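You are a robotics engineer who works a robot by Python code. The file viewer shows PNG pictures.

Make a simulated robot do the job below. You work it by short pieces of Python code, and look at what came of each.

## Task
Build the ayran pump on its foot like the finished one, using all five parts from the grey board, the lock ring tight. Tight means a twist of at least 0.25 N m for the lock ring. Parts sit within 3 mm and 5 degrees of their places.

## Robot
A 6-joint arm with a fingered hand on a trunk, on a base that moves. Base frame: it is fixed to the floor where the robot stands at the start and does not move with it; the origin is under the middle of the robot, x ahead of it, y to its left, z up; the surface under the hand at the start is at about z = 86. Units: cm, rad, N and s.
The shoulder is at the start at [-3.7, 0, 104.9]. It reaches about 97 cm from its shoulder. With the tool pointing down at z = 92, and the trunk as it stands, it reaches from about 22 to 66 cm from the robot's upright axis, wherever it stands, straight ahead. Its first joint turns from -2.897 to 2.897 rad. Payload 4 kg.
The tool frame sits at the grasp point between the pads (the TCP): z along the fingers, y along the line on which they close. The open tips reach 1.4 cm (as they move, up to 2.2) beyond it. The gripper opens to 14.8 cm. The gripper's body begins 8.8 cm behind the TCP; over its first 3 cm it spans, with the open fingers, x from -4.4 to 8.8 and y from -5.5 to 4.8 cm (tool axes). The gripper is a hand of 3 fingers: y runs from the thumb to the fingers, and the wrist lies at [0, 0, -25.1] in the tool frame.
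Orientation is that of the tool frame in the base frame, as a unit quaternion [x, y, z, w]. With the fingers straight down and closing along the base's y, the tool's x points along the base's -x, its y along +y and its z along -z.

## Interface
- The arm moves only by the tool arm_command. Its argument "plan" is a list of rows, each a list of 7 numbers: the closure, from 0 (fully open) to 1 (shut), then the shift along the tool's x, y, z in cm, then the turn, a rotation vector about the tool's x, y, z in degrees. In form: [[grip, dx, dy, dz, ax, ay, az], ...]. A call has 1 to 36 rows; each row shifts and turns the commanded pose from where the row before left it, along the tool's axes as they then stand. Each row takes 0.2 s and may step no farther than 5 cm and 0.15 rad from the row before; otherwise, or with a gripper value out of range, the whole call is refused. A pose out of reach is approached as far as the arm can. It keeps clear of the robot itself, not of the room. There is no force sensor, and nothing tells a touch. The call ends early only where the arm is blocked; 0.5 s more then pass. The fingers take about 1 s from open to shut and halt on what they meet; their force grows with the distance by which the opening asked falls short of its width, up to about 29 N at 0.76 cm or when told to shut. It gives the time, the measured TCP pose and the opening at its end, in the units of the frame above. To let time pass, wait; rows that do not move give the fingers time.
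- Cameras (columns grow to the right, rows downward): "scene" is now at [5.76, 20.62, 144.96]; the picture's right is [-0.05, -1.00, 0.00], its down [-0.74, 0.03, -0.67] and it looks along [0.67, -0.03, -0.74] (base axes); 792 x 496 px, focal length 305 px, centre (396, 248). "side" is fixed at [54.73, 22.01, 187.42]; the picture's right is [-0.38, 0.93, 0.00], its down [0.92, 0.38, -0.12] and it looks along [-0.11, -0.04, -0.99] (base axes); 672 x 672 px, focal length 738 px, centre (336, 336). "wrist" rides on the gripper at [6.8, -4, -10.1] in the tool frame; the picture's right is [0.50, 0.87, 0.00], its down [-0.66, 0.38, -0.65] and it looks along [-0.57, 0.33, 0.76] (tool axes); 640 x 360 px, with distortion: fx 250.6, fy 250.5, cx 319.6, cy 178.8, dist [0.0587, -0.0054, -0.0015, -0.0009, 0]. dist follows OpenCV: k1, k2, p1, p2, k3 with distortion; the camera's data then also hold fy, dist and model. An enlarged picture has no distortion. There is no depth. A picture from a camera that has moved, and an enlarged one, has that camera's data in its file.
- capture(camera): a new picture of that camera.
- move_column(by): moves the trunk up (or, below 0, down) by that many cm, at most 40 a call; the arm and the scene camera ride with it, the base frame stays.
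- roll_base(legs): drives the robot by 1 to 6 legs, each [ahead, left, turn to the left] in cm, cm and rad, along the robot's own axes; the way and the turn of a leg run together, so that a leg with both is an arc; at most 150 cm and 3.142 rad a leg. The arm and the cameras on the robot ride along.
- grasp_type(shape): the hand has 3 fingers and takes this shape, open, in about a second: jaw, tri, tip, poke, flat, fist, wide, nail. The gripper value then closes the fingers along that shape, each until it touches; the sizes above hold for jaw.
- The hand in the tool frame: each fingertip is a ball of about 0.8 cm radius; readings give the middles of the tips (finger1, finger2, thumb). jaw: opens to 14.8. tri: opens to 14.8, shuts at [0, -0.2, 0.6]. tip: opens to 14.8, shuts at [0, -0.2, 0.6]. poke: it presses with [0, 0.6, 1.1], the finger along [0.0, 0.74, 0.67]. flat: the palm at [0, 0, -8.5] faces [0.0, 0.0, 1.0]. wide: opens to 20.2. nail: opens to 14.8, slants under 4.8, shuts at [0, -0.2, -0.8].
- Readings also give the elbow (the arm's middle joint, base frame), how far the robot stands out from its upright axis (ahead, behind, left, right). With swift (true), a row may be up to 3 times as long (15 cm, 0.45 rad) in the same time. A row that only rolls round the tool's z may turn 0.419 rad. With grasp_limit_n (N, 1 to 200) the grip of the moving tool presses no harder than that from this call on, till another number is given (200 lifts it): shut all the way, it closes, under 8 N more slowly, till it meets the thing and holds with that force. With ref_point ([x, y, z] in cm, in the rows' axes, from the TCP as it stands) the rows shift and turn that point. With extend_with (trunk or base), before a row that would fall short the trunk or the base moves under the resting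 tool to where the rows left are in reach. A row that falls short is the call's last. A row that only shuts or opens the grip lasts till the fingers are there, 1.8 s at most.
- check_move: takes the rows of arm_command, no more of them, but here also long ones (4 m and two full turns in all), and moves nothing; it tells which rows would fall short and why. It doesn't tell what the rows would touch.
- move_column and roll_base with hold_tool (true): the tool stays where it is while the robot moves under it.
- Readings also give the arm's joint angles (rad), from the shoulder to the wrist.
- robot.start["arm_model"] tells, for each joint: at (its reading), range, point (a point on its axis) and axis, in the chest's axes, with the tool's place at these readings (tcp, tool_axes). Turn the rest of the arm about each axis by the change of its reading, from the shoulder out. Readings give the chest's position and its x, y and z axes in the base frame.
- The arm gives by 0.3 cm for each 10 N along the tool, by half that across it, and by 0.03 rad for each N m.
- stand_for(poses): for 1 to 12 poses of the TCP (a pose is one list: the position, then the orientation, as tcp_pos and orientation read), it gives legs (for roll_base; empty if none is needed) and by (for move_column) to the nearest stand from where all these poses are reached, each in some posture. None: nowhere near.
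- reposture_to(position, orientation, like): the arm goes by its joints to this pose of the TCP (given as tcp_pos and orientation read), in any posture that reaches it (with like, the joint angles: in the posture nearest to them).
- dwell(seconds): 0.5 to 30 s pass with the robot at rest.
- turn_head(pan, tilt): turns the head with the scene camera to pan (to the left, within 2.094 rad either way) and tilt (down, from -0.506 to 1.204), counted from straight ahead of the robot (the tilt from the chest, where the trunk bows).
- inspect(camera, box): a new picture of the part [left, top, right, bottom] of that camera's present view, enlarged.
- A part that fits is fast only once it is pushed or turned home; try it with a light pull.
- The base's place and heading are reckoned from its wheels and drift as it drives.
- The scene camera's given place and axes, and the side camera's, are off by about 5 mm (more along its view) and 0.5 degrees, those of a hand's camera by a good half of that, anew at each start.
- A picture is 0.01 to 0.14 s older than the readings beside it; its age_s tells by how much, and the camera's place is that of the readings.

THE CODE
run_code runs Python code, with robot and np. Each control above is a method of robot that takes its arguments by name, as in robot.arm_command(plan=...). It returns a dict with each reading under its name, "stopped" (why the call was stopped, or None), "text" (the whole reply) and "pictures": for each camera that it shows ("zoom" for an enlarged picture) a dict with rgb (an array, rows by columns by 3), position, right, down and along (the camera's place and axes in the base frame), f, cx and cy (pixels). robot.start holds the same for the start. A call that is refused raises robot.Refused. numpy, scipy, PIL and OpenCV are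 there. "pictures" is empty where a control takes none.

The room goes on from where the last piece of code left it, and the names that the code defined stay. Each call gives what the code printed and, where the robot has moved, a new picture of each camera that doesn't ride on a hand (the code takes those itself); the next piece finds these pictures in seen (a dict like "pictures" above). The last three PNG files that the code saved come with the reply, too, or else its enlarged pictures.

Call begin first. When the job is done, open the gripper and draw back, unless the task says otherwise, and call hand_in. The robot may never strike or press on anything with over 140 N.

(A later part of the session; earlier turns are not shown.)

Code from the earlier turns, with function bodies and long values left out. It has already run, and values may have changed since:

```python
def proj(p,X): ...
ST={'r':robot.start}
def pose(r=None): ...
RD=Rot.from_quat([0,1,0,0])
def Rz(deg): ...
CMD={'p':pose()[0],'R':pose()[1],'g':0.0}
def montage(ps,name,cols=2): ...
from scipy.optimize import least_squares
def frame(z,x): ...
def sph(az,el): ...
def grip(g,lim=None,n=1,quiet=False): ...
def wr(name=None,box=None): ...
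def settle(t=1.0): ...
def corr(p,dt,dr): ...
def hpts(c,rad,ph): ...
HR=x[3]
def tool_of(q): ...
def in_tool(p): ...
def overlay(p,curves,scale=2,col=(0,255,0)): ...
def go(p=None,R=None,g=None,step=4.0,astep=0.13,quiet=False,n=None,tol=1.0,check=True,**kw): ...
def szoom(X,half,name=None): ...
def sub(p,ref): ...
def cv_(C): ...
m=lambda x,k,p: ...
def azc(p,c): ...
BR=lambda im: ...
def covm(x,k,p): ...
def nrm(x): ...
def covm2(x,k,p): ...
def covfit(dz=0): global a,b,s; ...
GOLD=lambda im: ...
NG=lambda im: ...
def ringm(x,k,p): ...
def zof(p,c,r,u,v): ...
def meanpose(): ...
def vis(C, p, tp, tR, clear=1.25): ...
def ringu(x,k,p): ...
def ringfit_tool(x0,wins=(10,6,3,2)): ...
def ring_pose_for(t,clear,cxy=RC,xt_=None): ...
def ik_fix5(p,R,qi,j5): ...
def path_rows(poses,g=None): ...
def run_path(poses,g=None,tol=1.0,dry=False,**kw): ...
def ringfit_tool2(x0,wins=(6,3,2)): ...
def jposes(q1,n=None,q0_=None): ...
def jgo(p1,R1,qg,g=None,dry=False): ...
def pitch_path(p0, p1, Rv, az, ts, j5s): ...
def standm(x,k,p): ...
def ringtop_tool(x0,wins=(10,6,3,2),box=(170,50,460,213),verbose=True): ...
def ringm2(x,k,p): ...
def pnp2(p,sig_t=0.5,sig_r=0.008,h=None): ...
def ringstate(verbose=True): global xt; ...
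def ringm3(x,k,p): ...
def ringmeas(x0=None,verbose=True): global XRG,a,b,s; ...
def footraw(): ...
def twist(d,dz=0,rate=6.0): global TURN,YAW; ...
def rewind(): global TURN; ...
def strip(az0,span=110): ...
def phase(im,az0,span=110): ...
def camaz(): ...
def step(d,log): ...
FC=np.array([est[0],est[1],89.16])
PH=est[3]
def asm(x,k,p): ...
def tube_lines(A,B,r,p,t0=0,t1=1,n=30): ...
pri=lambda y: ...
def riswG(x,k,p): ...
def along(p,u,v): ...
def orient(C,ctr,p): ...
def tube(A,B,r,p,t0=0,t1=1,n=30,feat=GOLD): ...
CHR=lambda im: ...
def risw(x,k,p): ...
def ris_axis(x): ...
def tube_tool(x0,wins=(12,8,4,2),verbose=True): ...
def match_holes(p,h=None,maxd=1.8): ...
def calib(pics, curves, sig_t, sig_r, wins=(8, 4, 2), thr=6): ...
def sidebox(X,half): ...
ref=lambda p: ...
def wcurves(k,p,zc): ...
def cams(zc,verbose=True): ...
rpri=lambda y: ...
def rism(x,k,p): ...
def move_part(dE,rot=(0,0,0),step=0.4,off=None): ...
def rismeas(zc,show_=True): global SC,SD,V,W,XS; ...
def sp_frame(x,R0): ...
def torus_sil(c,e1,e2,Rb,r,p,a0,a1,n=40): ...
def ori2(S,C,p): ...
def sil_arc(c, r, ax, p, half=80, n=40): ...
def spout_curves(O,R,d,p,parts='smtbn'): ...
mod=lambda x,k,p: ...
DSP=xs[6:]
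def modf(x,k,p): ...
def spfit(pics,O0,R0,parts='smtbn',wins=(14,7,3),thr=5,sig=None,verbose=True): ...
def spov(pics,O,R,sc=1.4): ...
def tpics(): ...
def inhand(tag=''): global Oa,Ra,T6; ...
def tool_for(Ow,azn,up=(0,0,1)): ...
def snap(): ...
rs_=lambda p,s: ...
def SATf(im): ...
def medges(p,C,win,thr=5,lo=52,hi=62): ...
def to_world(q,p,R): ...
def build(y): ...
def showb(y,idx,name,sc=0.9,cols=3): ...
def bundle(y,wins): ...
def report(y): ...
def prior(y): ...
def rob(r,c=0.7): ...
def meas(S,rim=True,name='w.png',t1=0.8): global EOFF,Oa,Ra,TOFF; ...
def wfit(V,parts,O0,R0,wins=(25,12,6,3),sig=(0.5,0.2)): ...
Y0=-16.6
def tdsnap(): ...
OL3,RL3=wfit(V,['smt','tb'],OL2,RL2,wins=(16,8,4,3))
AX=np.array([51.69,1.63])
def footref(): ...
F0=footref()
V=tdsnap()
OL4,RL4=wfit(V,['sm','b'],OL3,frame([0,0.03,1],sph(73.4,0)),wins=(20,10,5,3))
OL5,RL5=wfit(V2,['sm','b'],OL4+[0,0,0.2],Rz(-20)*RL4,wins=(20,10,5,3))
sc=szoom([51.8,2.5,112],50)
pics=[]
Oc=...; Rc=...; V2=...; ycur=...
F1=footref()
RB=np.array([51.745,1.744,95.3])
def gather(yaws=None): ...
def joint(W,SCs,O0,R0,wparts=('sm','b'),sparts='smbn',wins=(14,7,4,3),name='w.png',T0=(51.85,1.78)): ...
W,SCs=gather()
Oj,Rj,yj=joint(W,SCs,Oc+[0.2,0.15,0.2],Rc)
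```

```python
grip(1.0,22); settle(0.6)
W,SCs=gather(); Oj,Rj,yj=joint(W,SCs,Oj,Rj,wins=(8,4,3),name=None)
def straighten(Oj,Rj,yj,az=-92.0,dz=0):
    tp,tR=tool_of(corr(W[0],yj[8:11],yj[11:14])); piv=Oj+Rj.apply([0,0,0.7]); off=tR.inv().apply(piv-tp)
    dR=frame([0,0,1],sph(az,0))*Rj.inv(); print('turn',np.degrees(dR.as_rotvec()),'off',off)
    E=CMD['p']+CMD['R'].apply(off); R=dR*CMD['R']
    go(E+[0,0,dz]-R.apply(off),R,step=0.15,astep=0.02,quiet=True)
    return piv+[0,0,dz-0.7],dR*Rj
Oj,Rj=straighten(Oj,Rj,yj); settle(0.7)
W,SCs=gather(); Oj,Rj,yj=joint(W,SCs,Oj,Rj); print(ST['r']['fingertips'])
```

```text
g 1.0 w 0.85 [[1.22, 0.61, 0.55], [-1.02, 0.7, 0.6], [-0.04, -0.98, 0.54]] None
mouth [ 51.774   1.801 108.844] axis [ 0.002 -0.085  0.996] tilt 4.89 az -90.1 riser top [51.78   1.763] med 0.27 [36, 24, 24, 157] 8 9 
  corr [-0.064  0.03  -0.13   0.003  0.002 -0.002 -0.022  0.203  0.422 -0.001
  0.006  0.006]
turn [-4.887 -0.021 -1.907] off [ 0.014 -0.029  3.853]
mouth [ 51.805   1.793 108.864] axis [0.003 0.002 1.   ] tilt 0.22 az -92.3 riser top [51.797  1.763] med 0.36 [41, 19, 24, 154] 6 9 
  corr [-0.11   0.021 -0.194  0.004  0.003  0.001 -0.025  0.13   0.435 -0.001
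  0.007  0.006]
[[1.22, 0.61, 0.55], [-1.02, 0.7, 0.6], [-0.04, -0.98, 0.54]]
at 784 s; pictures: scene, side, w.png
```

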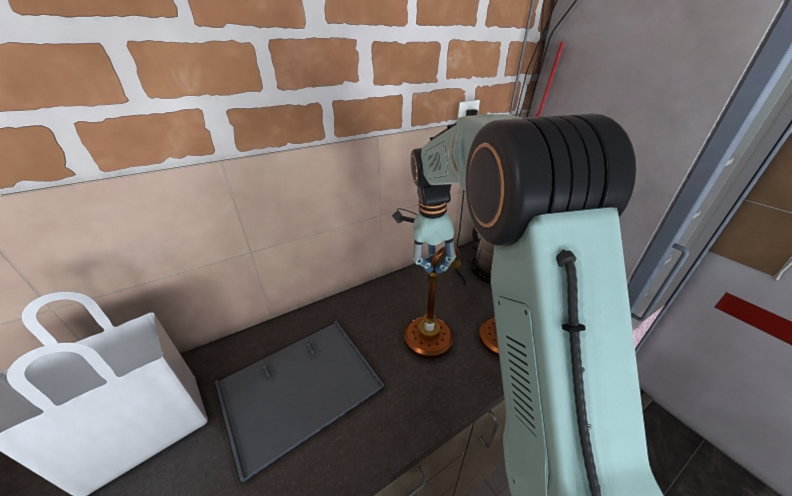

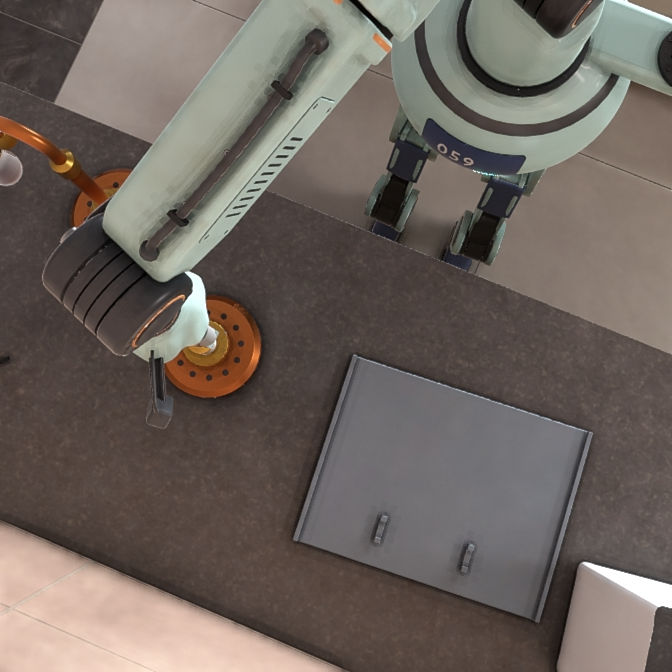

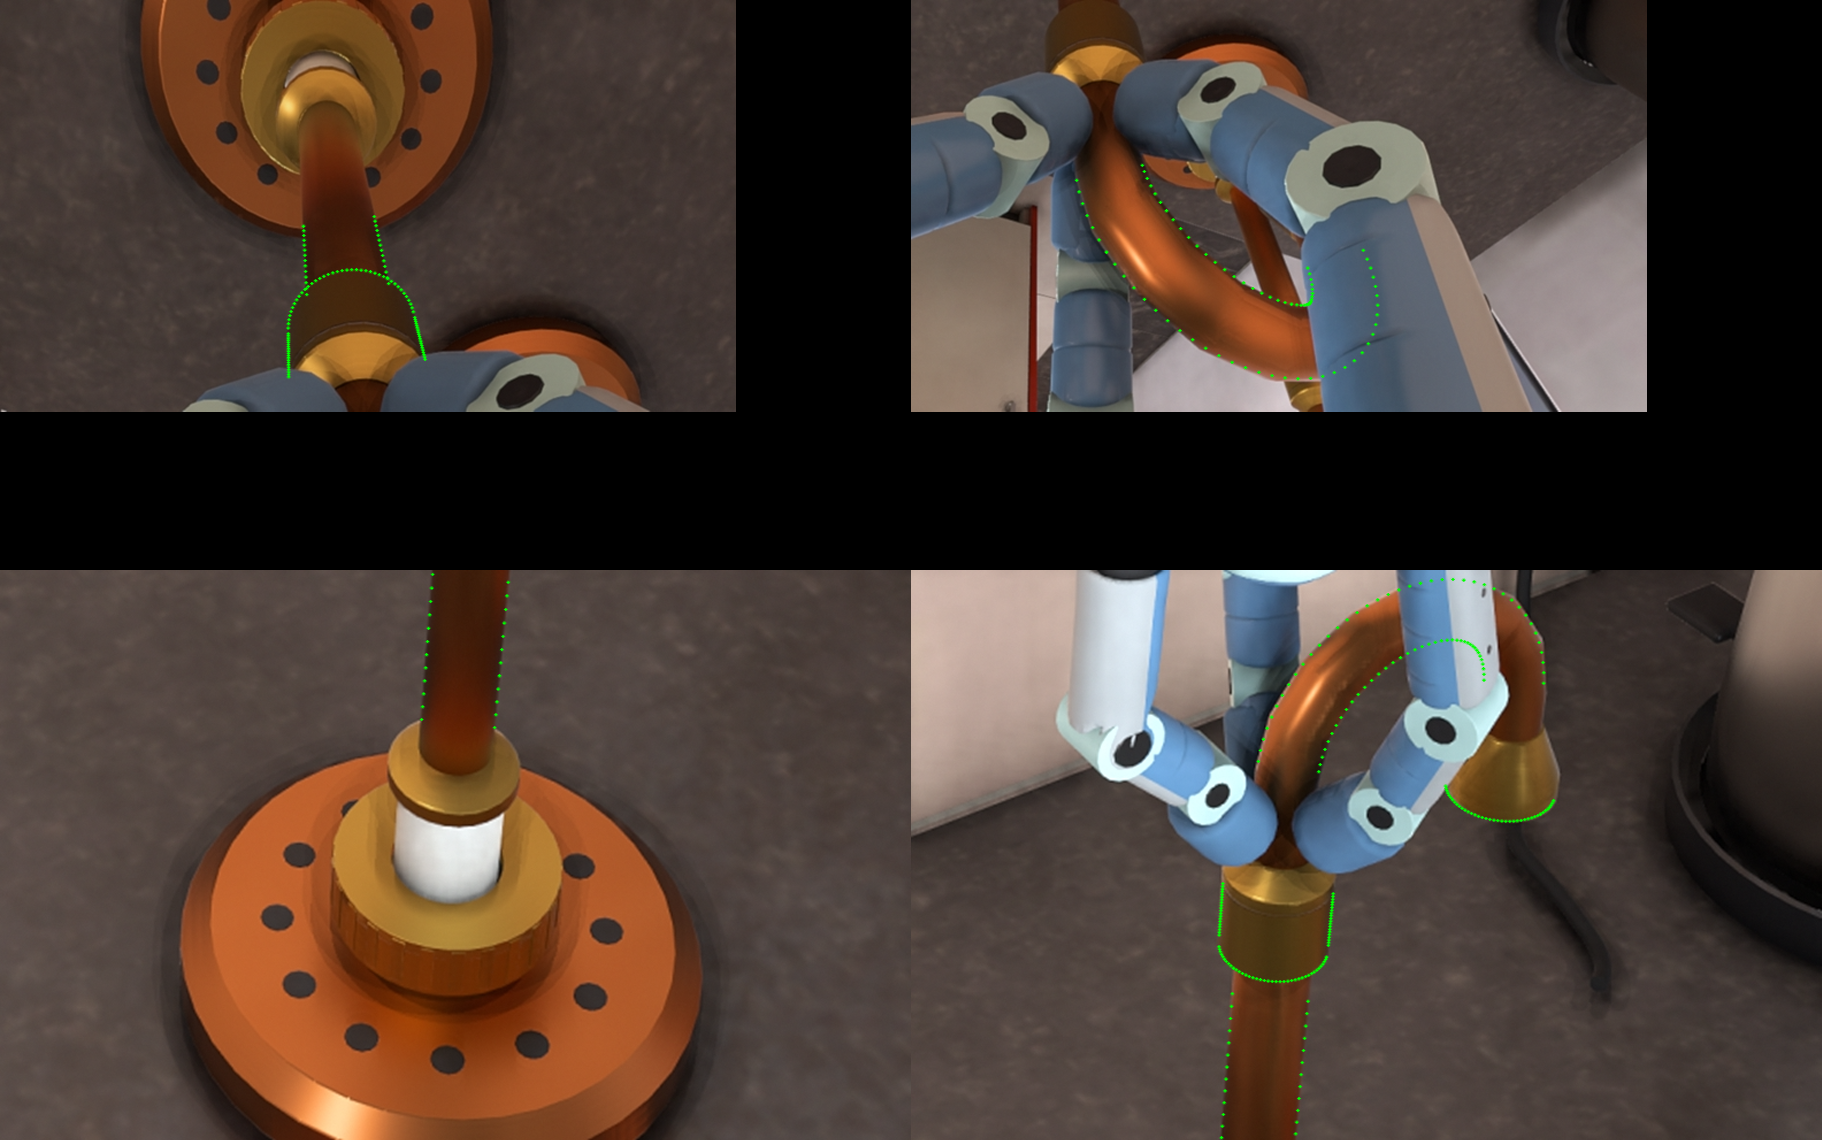

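```python
PZ=CMD['p'].copy(); LOG=[]
def stepto(dz,name=None):
    global W,SCs,Oj,Rj,yj
    go(PZ+[0,0,dz],step=0.15,quiet=True); settle(0.6)
    W,SCs=gather(); print('dz',dz,'read z',round(pose()[0][2],2),ST['r']['fingertips']); Oj,Rj,yj=joint(W,SCs,Oj,Rj,name=name)
    LOG.append((dz,Oj[2],SCs[1]))
for dz in (-0.3,-0.6,-0.9): stepto(dz)
stepto(-1.2,'w.png')
```

```text
dz -0.3 read z 113.21 [[1.22, 0.61, 0.55], [-1.02, 0.7, 0.6], [-0.04, -0.98, 0.54]]
mouth [ 51.812   1.786 108.553] axis [ 0.001 -0.006  1.   ] tilt 0.37 az -92.0 riser top [51.796  1.753] med 0.28 [39, 23, 24, 155] 6 9 
  corr [-0.064  0.032 -0.167  0.005  0.003  0.    -0.018  0.129  0.441 -0.001
  0.006  0.006]
dz -0.6 read z 112.81 [[1.22, 0.61, 0.55], [-1.02, 0.7, 0.6], [-0.06, -0.91, 0.35]]
mouth [ 51.809   1.783 108.32 ] axis [ 0.001 -0.016  1.   ] tilt 0.93 az -91.7 riser top [51.795  1.749] med 0.27 [43, 21, 24, 154] 6 9 
  corr [-0.023  0.097 -0.207  0.005  0.003  0.    -0.006  0.18   0.443 -0.001
  0.006  0.006]
dz -0.9 read z 112.65 [[1.22, 0.61, 0.55], [-1.02, 0.7, 0.6], [-0.06, -0.91, 0.35]]
mouth [ 51.812   1.781 108.093] axis [-0.001 -0.019  1.   ] tilt 1.08 az -91.6 riser top [51.793  1.75 ] med 0.29 [40, 20, 24, 154] 6 9 
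  corr [-0.023  0.138 -0.226  0.005  0.003  0.001 -0.026  0.151  0.447 -0.001
  0.007  0.006]
dz -1.2 read z 112.6 [[1.22, 0.61, 0.55], [-1.02, 0.7, 0.6], [-0.06, -0.91, 0.35]]
mouth [ 51.798   1.704 108.078] axis [-0.001  0.001  1.   ] tilt 0.07 az -91.5 riser top [51.809  1.708] med 0.28 [38, 21, 24, 154] 6 9 
  corr [-0.028  0.318 -0.405  0.004  0.004  0.002 -0.036  0.144  0.459 -0.001
  0.007  0.006]
at 789 s; pictures: scene, side, w.png
```

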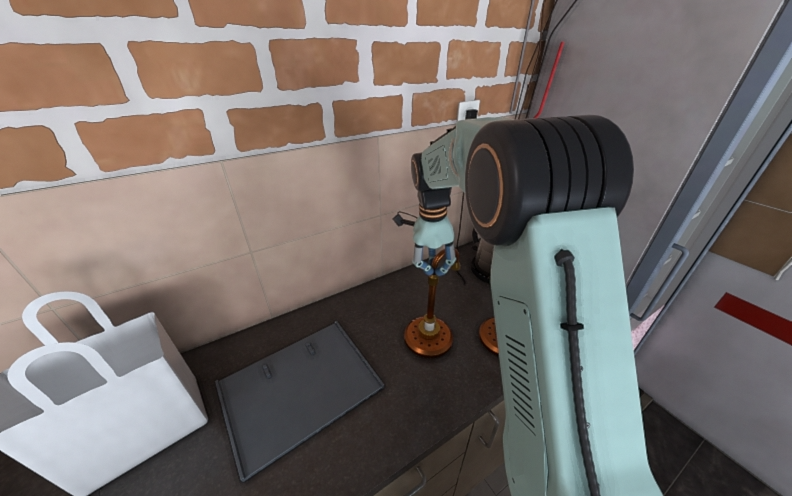

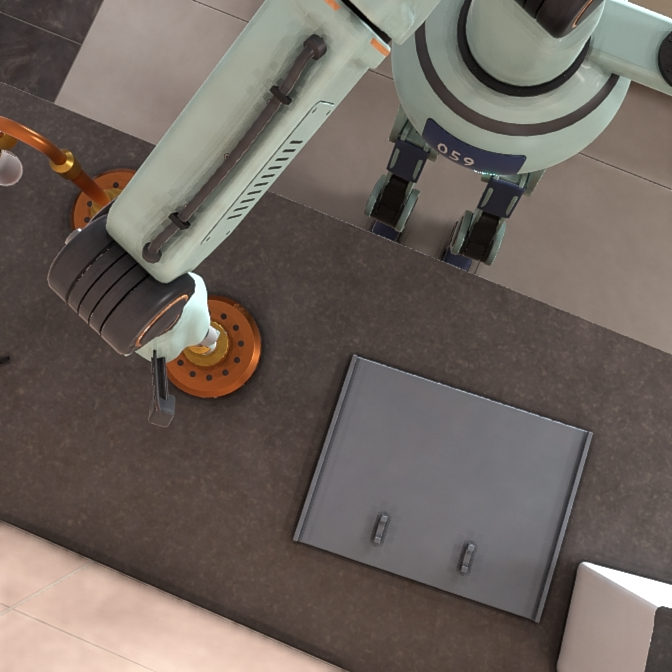

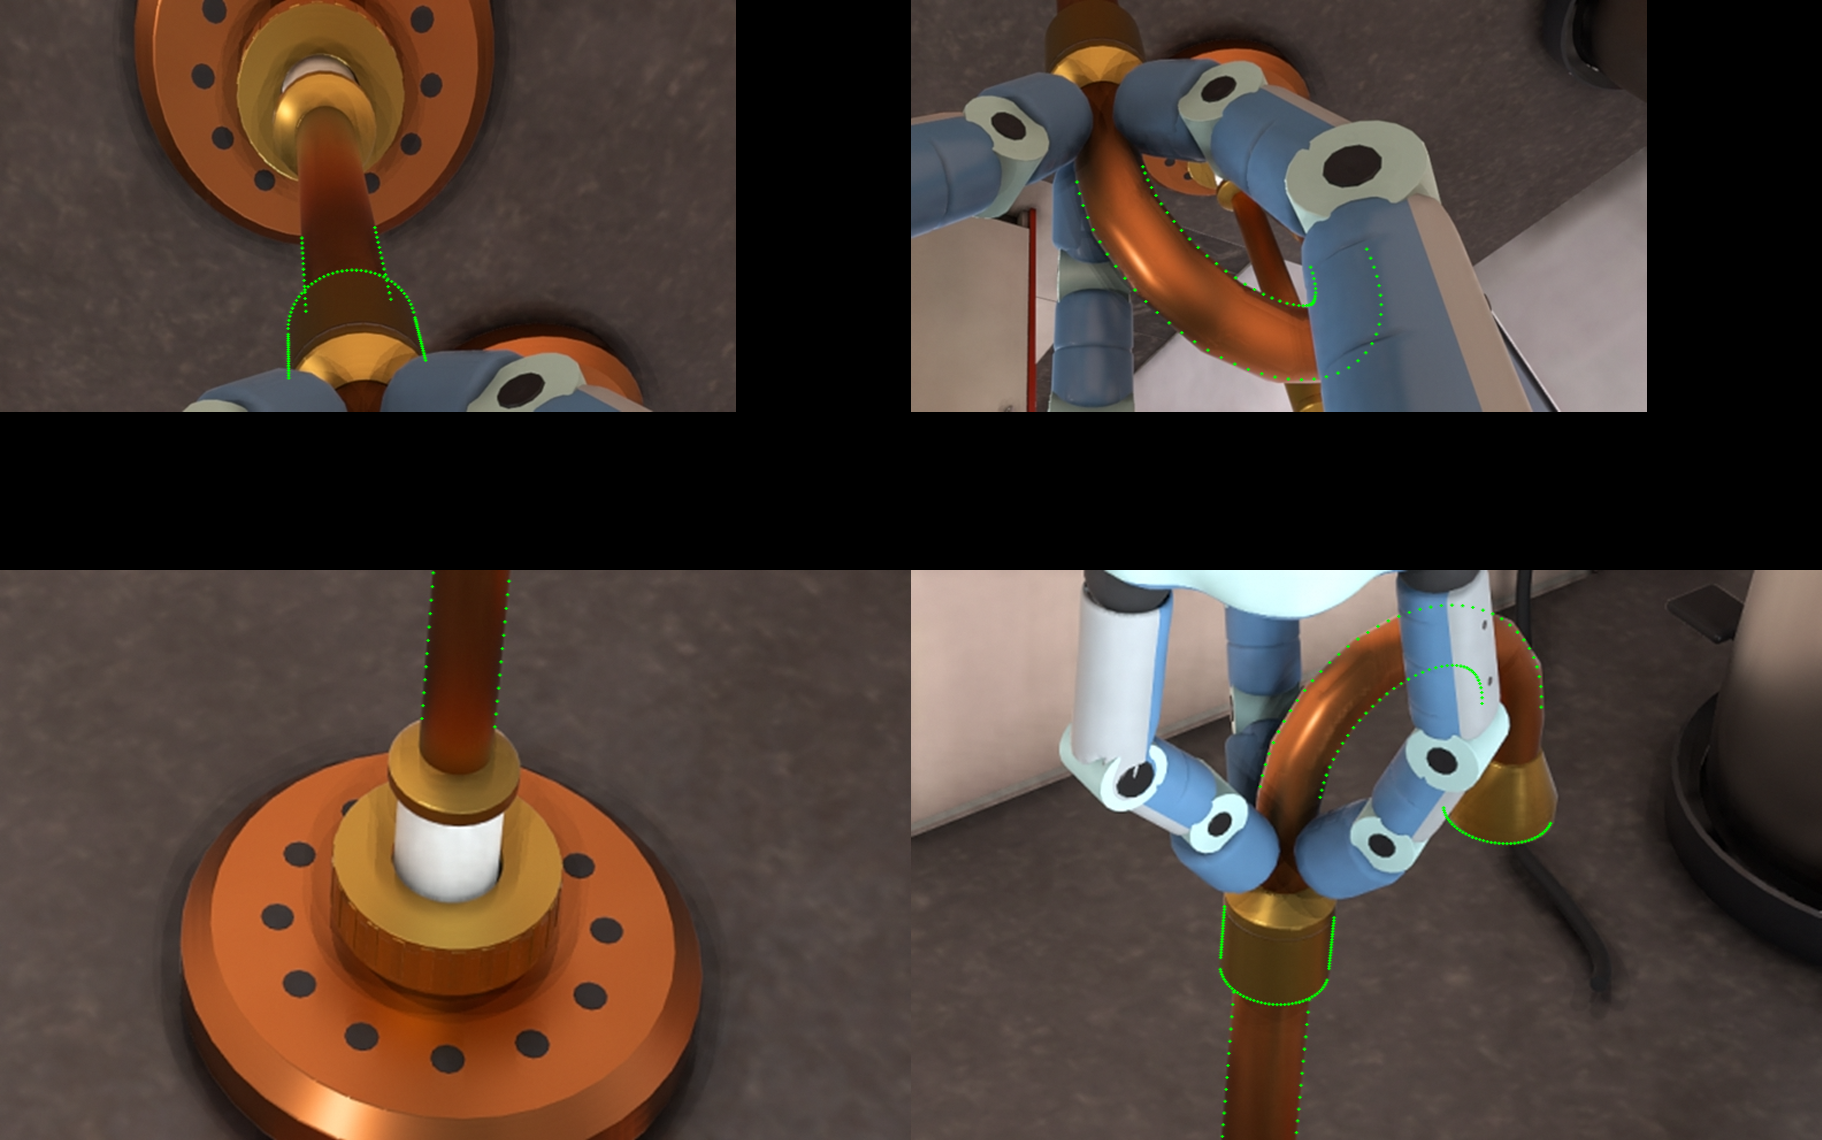

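```python
stepto(-1.45); stepto(-0.85); stepto(-0.6)
FP=footref(); stepto(-0.45); FP2=footref()
a,b=LOG[-4][2],LOG[-1][2]
stepto(-0.85)
montage([a,b,F1,FP2],'w.png',2)
```

```text
dz -1.45 read z 112.57 [[1.22, 0.61, 0.55], [-1.02, 0.7, 0.6], [-0.06, -0.91, 0.35]]
mouth [ 51.818   1.699 108.042] axis [0.    0.002 1.   ] tilt 0.12 az -91.5 riser top [51.842  1.706] med 0.32 [36, 20, 24, 155] 6 9 
  corr [-0.005  0.427 -0.585  0.004  0.005  0.002 -0.055  0.147  0.464 -0.001
  0.007  0.005]
dz -0.85 read z 112.63 [[1.22, 0.61, 0.55], [-1.02, 0.7, 0.6], [0.0, -0.93, 0.57]]
mouth [ 51.794   1.731 108.103] axis [0.    0.002 1.   ] tilt 0.15 az -91.5 riser top [51.811  1.741] med 0.31 [38, 22, 24, 152] 6 9 
  corr [-0.044  0.115 -0.166  0.005  0.003  0.001 -0.045  0.137  0.434 -0.001
  0.007  0.005]
dz -0.6 read z 112.68 [[1.22, 0.61, 0.55], [-1.02, 0.7, 0.6], [-0.04, -1.02, 0.4]]
mouth [ 51.782   1.737 108.132] axis [0.001 0.002 1.   ] tilt 0.12 az -91.6 riser top [51.795  1.75 ] med 0.3 [39, 22, 24, 155] 6 9 
  corr [-0.056  0.005  0.002  0.006  0.003  0.001 -0.039  0.113  0.431 -0.002
  0.007  0.006]
dz -0.45 read z 113.1 [[1.22, 0.61, 0.55], [-1.02, 0.7, 0.6], [-0.04, -1.02, 0.4]]
mouth [ 51.759   1.774 108.497] axis [-0.002 -0.005  1.   ] tilt 0.3 az -91.1 riser top [51.796  1.748] med 0.27 [38, 23, 24, 152] 6 9 
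  corr [-0.064  0.161 -0.148  0.005  0.003  0.    -0.04   0.143  0.443 -0.001
  0.007  0.006]
dz -0.85 read z 112.65 [[1.22, 0.61, 0.55], [-1.02, 0.7, 0.6], [-0.04, -1.02, 0.4]]
mouth [ 51.782   1.786 108.154] axis [-0.001 -0.006  1.   ] tilt 0.33 az -91.2 riser top [51.787  1.755] med 0.33 [41, 20, 24, 154] 6 9 
  corr [-0.051  0.174 -0.229  0.005  0.003  0.    -0.034  0.162  0.45  -0.001
  0.007  0.006]
at 795 s; pictures: scene, side, w.png
```

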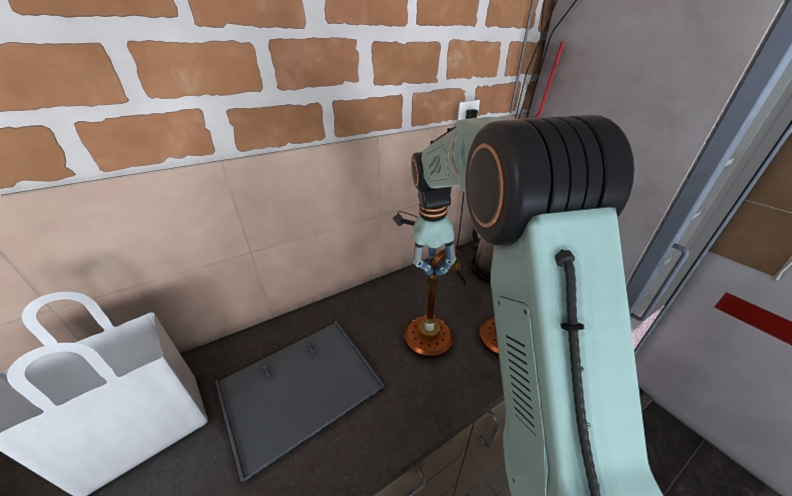

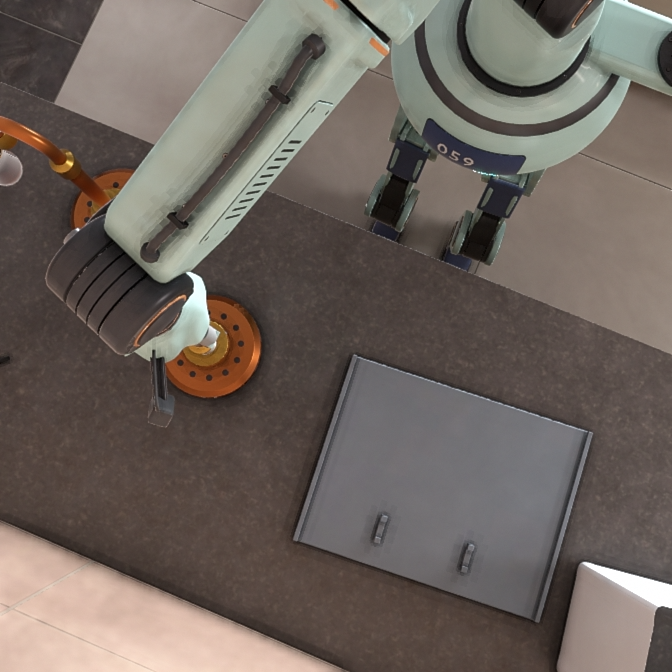

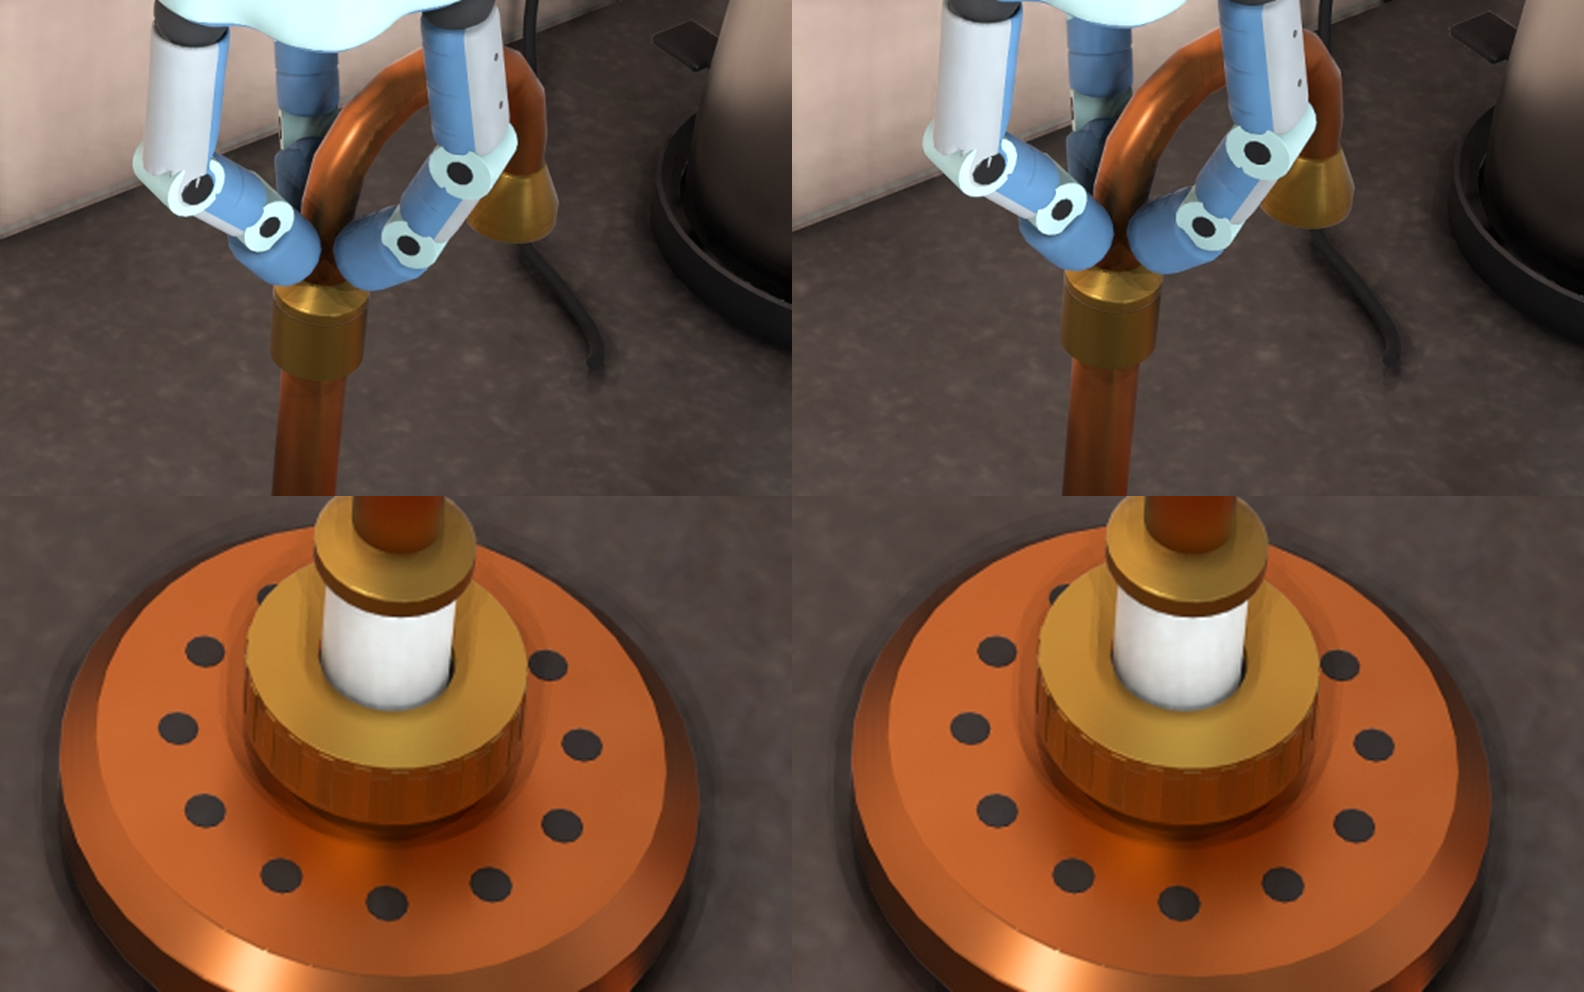

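```python
stepto(-1.2); stepto(-1.45); stepto(-0.85); stepto(-0.67); stepto(-0.85,'w.png')
```

```text
dz -1.2 read z 112.62 [[1.22, 0.61, 0.55], [-1.02, 0.7, 0.6], [-0.04, -1.02, 0.4]]
mouth [ 51.821   1.77  108.055] axis [0.001 0.001 1.   ] tilt 0.05 az -91.2 riser top [51.814  1.74 ] med 0.33 [37, 20, 24, 152] 6 9 
  corr [-0.042  0.289 -0.407  0.005  0.004  0.002 -0.04   0.139  0.464 -0.001
  0.007  0.006]
dz -1.45 read z 112.58 [[1.22, 0.61, 0.55], [-1.02, 0.7, 0.6], [0.1, -0.88, 0.51]]
mouth [ 51.855   1.748 108.021] axis [0.002 0.001 1.   ] tilt 0.12 az -91.2 riser top [51.86   1.712] med 0.39 [35, 19, 24, 151] 6 9 
  corr [-0.008  0.391 -0.561  0.005  0.004  0.002 -0.052  0.112  0.448 -0.002
  0.007  0.006]
dz -0.85 read z 112.67 [[1.22, 0.61, 0.55], [-1.02, 0.7, 0.6], [0.03, -1.05, 0.52]]
mouth [ 51.792   1.79  108.111] axis [ 0.006 -0.006  1.   ] tilt 0.46 az -91.2 riser top [51.791  1.757] med 0.28 [39, 20, 24, 152] 6 9 
  corr [-0.045  0.118 -0.208  0.005  0.003  0.    -0.03   0.167  0.452 -0.001
  0.007  0.006]
dz -0.67 read z 112.79 [[1.22, 0.61, 0.55], [-1.02, 0.7, 0.6], [0.03, -1.05, 0.52]]
mouth [ 51.795   1.782 108.215] axis [ 0.006 -0.002  1.   ] tilt 0.39 az -91.7 riser top [51.783  1.751] med 0.29 [38, 22, 24, 153] 6 9 
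  corr [-0.039  0.076 -0.159  0.005  0.003  0.    -0.026  0.153  0.45  -0.001
  0.007  0.006]
dz -0.85 read z 112.65 [[1.22, 0.61, 0.55], [-1.02, 0.7, 0.6], [0.03, -1.05, 0.52]]
mouth [ 51.783   1.78  108.101] axis [0.005 0.011 1.   ] tilt 0.68 az -91.8 riser top [51.792  1.767] med 0.37 [36, 22, 24, 154] 6 9 
  corr [-0.105  0.099 -0.176  0.005  0.003  0.001 -0.036  0.089  0.427 -0.002
  0.007  0.006]
at 802 s; pictures: scene, side, w.png
```

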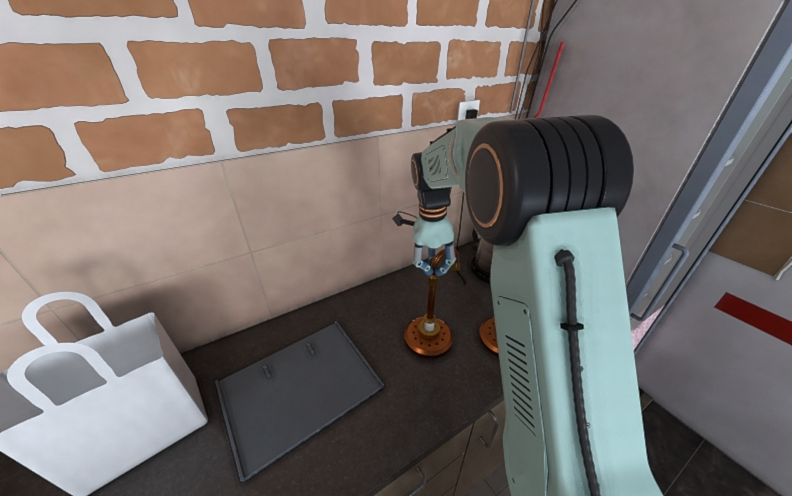

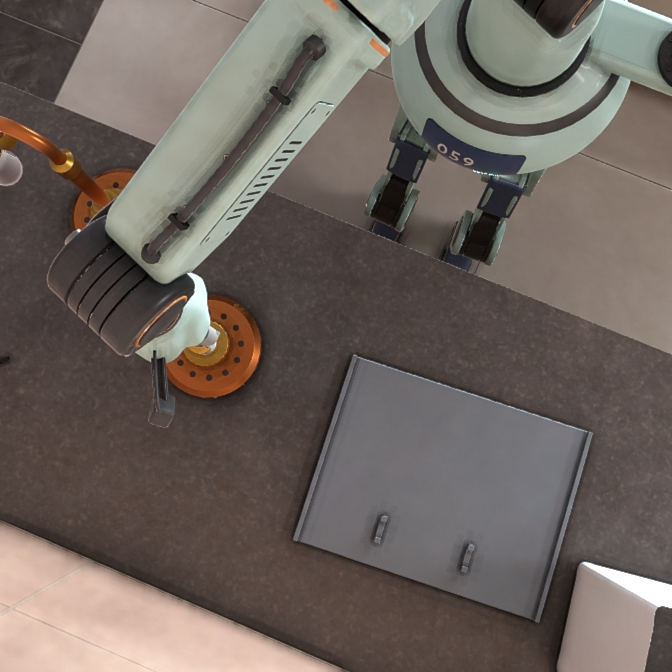

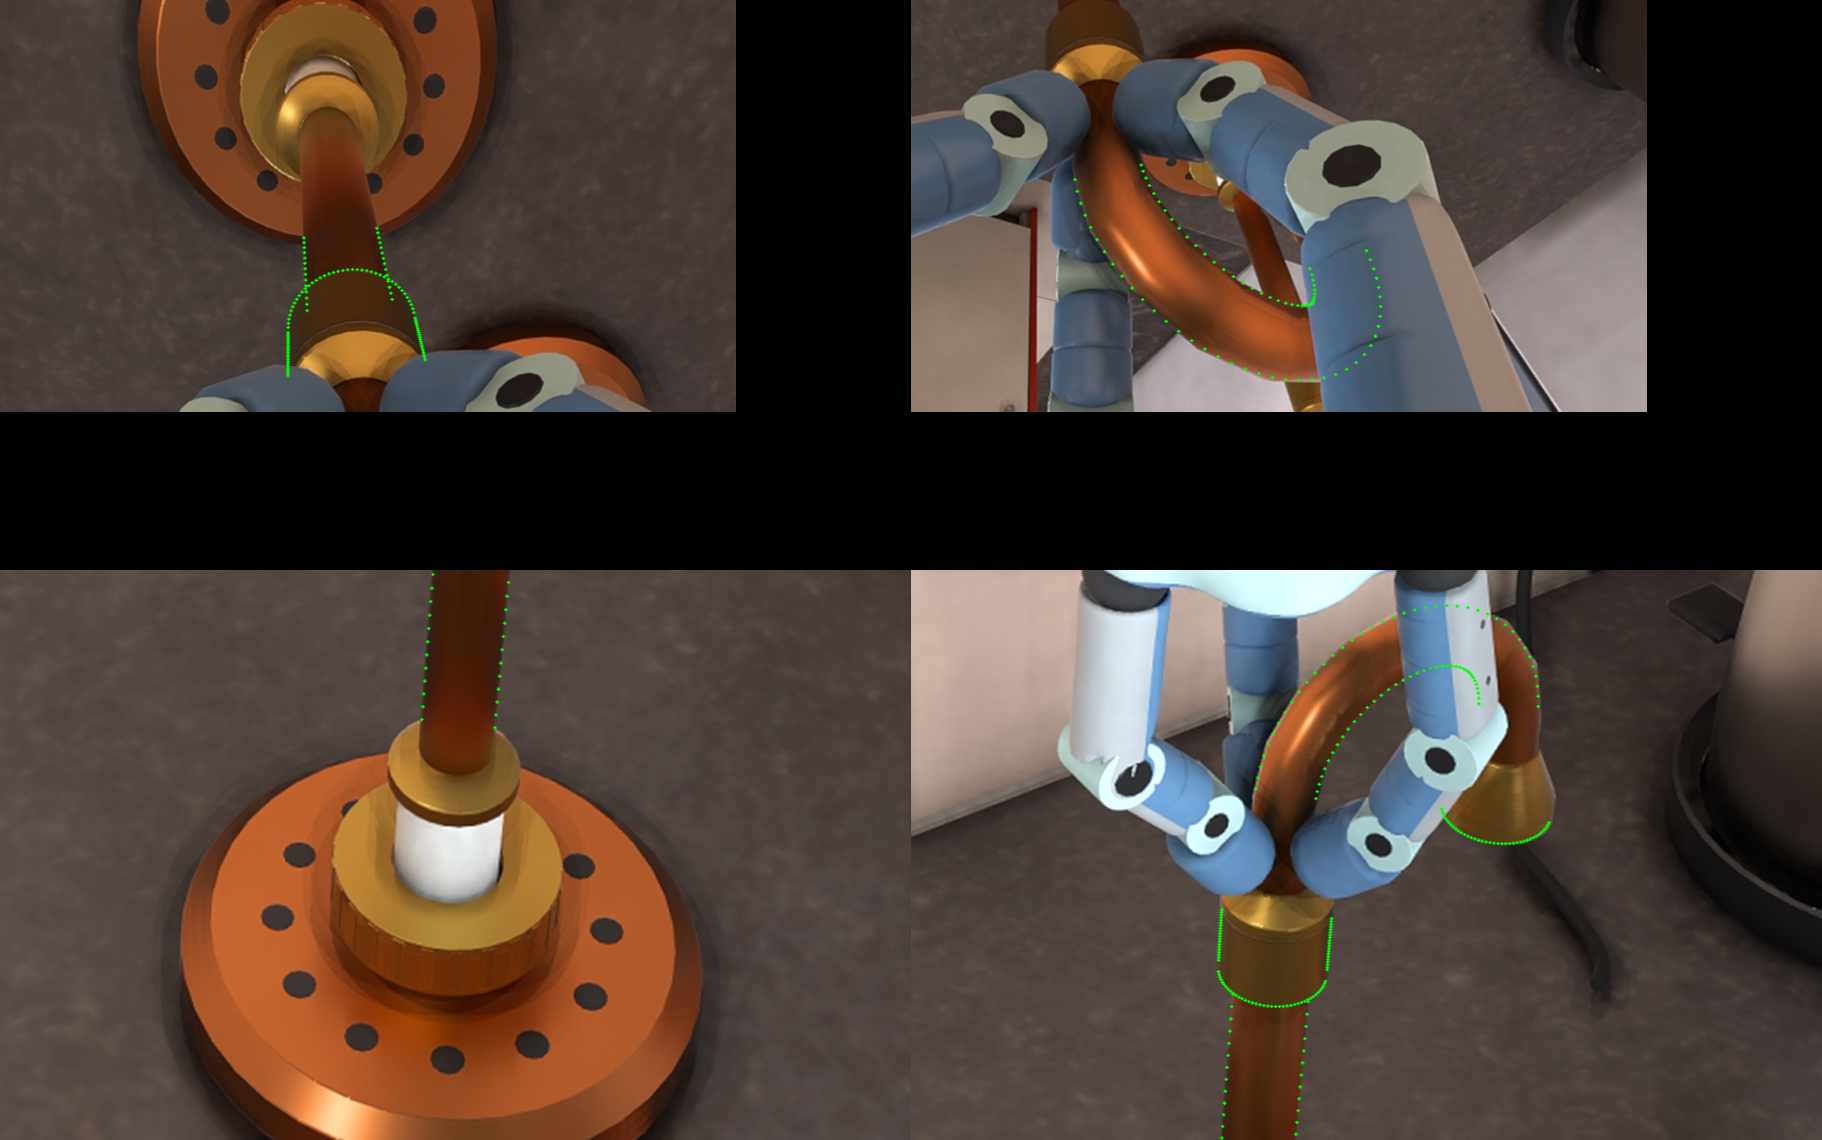

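```python
Oj=Oj+[0,0,0.6]; stepto(-0.2); Oj=Oj+[0,0,0.65]; stepto(0.5); settle(1.0)
Oj=Oj-[0,0,0.75]; stepto(-0.3); Oj=Oj-[0,0,0.45]; stepto(-0.9); stepto(-1.2); stepto(-1.4); stepto(-0.85); stepto(-0.67); stepto(-0.85,'w.png')
```

```text
dz -0.2 read z 113.37 [[1.22, 0.61, 0.55], [-1.02, 0.7, 0.6], [0.03, -1.05, 0.52]]
mouth [ 51.803   1.778 108.709] axis [0.009 0.001 1.   ] tilt 0.49 az -91.9 riser top [51.8   1.75] med 0.27 [40, 22, 24, 154] 6 9 
  corr [-0.031  0.082 -0.189  0.005  0.002 -0.    -0.049  0.157  0.441 -0.001
  0.007  0.006]
dz 0.5 read z 113.87 [[1.22, 0.61, 0.55], [-1.02, 0.7, 0.6], [0.03, -1.05, 0.52]]
mouth [ 51.777   1.783 109.437] axis [0.001 0.01  1.   ] tilt 0.6 az -91.9 riser top [51.792  1.758] med 0.39 [39, 25, 24, 151] 5 9 
  corr [-0.114  0.112 -0.194  0.005  0.003  0.001 -0.036  0.102  0.434 -0.002
  0.007  0.006]
dz -0.3 read z 113.16 [[1.22, 0.61, 0.55], [-1.02, 0.7, 0.6], [0.03, -1.05, 0.52]]
mouth [ 51.805   1.782 108.613] axis [ 0.01  -0.002  1.   ] tilt 0.57 az -91.8 riser top [51.8    1.749] med 0.42 [43, 21, 24, 155] 6 9 
  corr [-0.022  0.08  -0.225  0.005  0.002  0.    -0.009  0.193  0.452 -0.001
  0.007  0.006]
dz -0.9 read z 112.73 [[1.22, 0.61, 0.55], [-1.02, 0.7, 0.6], [0.03, -1.05, 0.52]]
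mouth [ 51.798   1.787 108.109] axis [ 0.011 -0.005  1.   ] tilt 0.68 az -91.7 riser top [51.798  1.755] med 0.34 [37, 22, 24, 154] 6 9 
  corr [-0.024  0.133 -0.27   0.005  0.003  0.    -0.01   0.164  0.448 -0.001
  0.006  0.006]
dz -1.2 read z 112.56 [[1.22, 0.61, 0.55], [-1.02, 0.7, 0.6], [0.03, -0.82, 0.5]]
mouth [ 51.807   1.725 108.072] axis [0.    0.003 1.   ] tilt 0.16 az -91.7 riser top [51.826  1.733] med 0.29 [37, 20, 24, 151] 6 9 
  corr [-0.022  0.318 -0.418  0.005  0.003  0.002 -0.033  0.151  0.454 -0.001
  0.007  0.006]
dz -1.4 read z 112.52 [[1.22, 0.61, 0.55], [-1.02, 0.7, 0.6], [0.03, -0.82, 0.5]]
mouth [ 51.844   1.69  108.046] axis [ 0.003 -0.     1.   ] tilt 0.15 az -91.7 riser top [51.875  1.693] med 0.31 [41, 18, 24, 152] 6 9 
  corr [ 0.045  0.395 -0.546  0.004  0.004  0.002 -0.023  0.161  0.45  -0.001
  0.007  0.006]
dz -0.85 read z 112.6 [[1.22, 0.61, 0.55], [-1.02, 0.7, 0.6], [-0.01, -1.03, 0.44]]
mouth [ 51.79    1.74  108.109] axis [0.001 0.002 1.   ] tilt 0.13 az -91.7 riser top [51.808  1.752] med 0.3 [39, 23, 24, 151] 6 9 
  corr [-0.048  0.136 -0.173  0.005  0.003  0.001 -0.025  0.15   0.446 -0.001
  0.007  0.006]
dz -0.67 read z 112.74 [[1.22, 0.61, 0.55], [-1.02, 0.7, 0.6], [-0.01, -1.03, 0.44]]
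mouth [ 51.793   1.732 108.121] axis [0.002 0.002 1.   ] tilt 0.14 az -91.8 riser top [51.816  1.744] med 0.28 [40, 23, 24, 153] 6 9 
  corr [-0.035  0.038 -0.053  0.006  0.003  0.001 -0.041  0.133  0.425 -0.001
  0.007  0.006]
dz -0.85 read z 112.73 [[1.22, 0.61, 0.55], [-1.02, 0.7, 0.6], [-0.01, -1.03, 0.44]]
mouth [ 51.798   1.744 108.11 ] axis [0.001 0.003 1.   ] tilt 0.17 az -91.7 riser top [51.815  1.753] med 0.32 [39, 21, 24, 153] 6 9 
  corr [-0.042  0.131 -0.211  0.005  0.003  0.001  0.004  0.162  0.437 -0.001
  0.006  0.006]
at 817 s; pictures: scene, side, w.png
```

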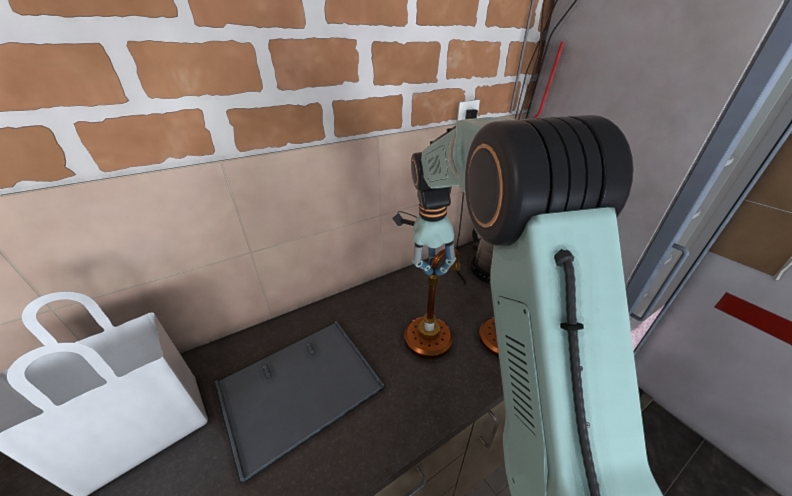

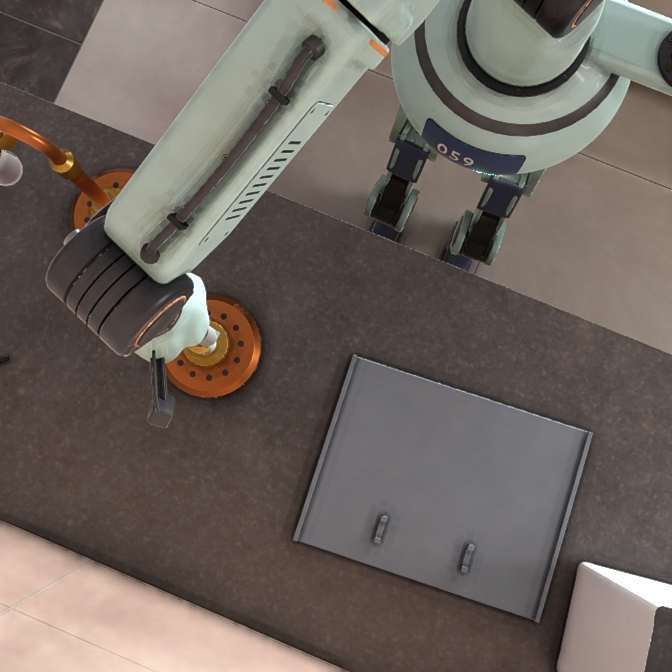

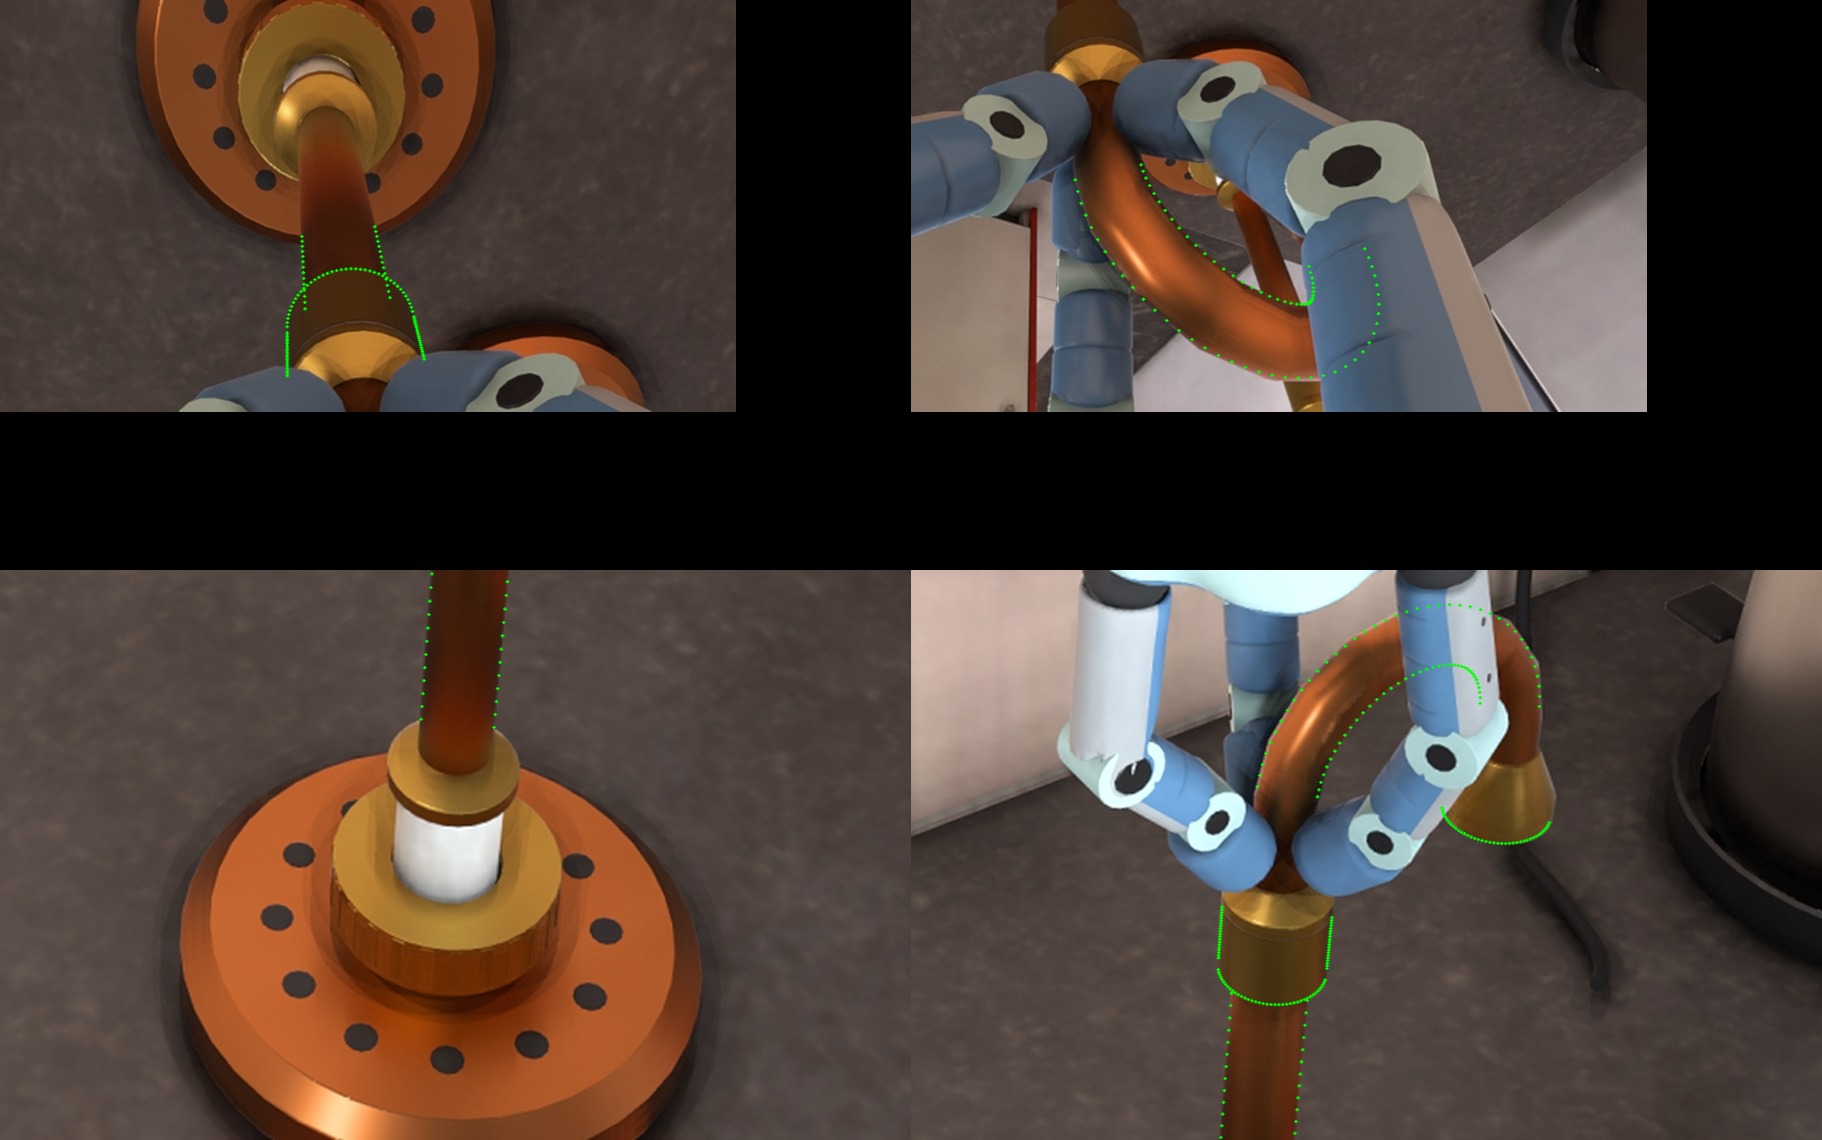

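```python
go(PZ+[0,0,-0.9],step=0.15,quiet=True); grip(0.8,22); grip(0.6,22); settle(1.5)
W,SCs=gather(); Oj,Rj,yj=joint(W,SCs,Oj,Rj,wparts=('sm','tbn'),name=None)
go(CMD['p']+CMD['R'].apply([0,0,-6]),step=1.0,quiet=True); go(CMD['p']+[0,0,6],step=1.5); go(R=Rz(-180)*RD,quiet=True); settle(1.0)
a=szoom([51.7,1.7,92],42); b=sub(szoom([51.8,-0.5,111],44),a)
c=(CMD['p'].copy(),CMD['R']); W=[to_world(in_tool(wr(box=bx)),*c) for bx in ([200,0,440,135],[220,30,540,210])]
Oj,Rj,yj=joint(W,[a,b],Oj,Rj,wparts=('c','bn'))
```

```text
g 0.8 w 2.98 [[2.01, 1.23, 0.59], [-1.96, 1.16, 0.58], [0.02, -2.32, 0.61]] None
g 0.6 w 5.86 [[3.2, 1.79, 0.61], [-3.31, 1.85, 0.55], [0.03, -3.84, 0.63]] None
mouth [ 51.789   1.722 108.1  ] axis [ 0.003 -0.001  1.   ] tilt 0.17 az -92.1 riser top [51.806  1.726] med 0.3 [49, 64, 24, 133] 6 9 
  corr [-0.034  0.093 -0.226  0.004  0.003  0.    -0.097  0.141  0.402 -0.001
  0.007  0.006]
t 823.8 p [ 52.03   2.63 124.71] err [0.331 0.16  0.343] Rerr(base,deg) [-0.28 -0.29  0.13] w 5.87 stop None q [0.389, 0.36, 0.0, 1.255, -0.058, 1.428, 1.223]
mouth [ 51.822   1.642 108.075] axis [-0.006  0.007  1.   ] tilt 0.54 az -92.1 riser top [51.848  1.636] med 0.34 [5, 44, 24, 204] 7 9 
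  corr [-0.093 -0.131 -0.325 -0.001  0.006  0.006  0.079  0.13   0.423 -0.001
  0.006  0.007]
at 825 s; pictures: scene, side, w.png
```

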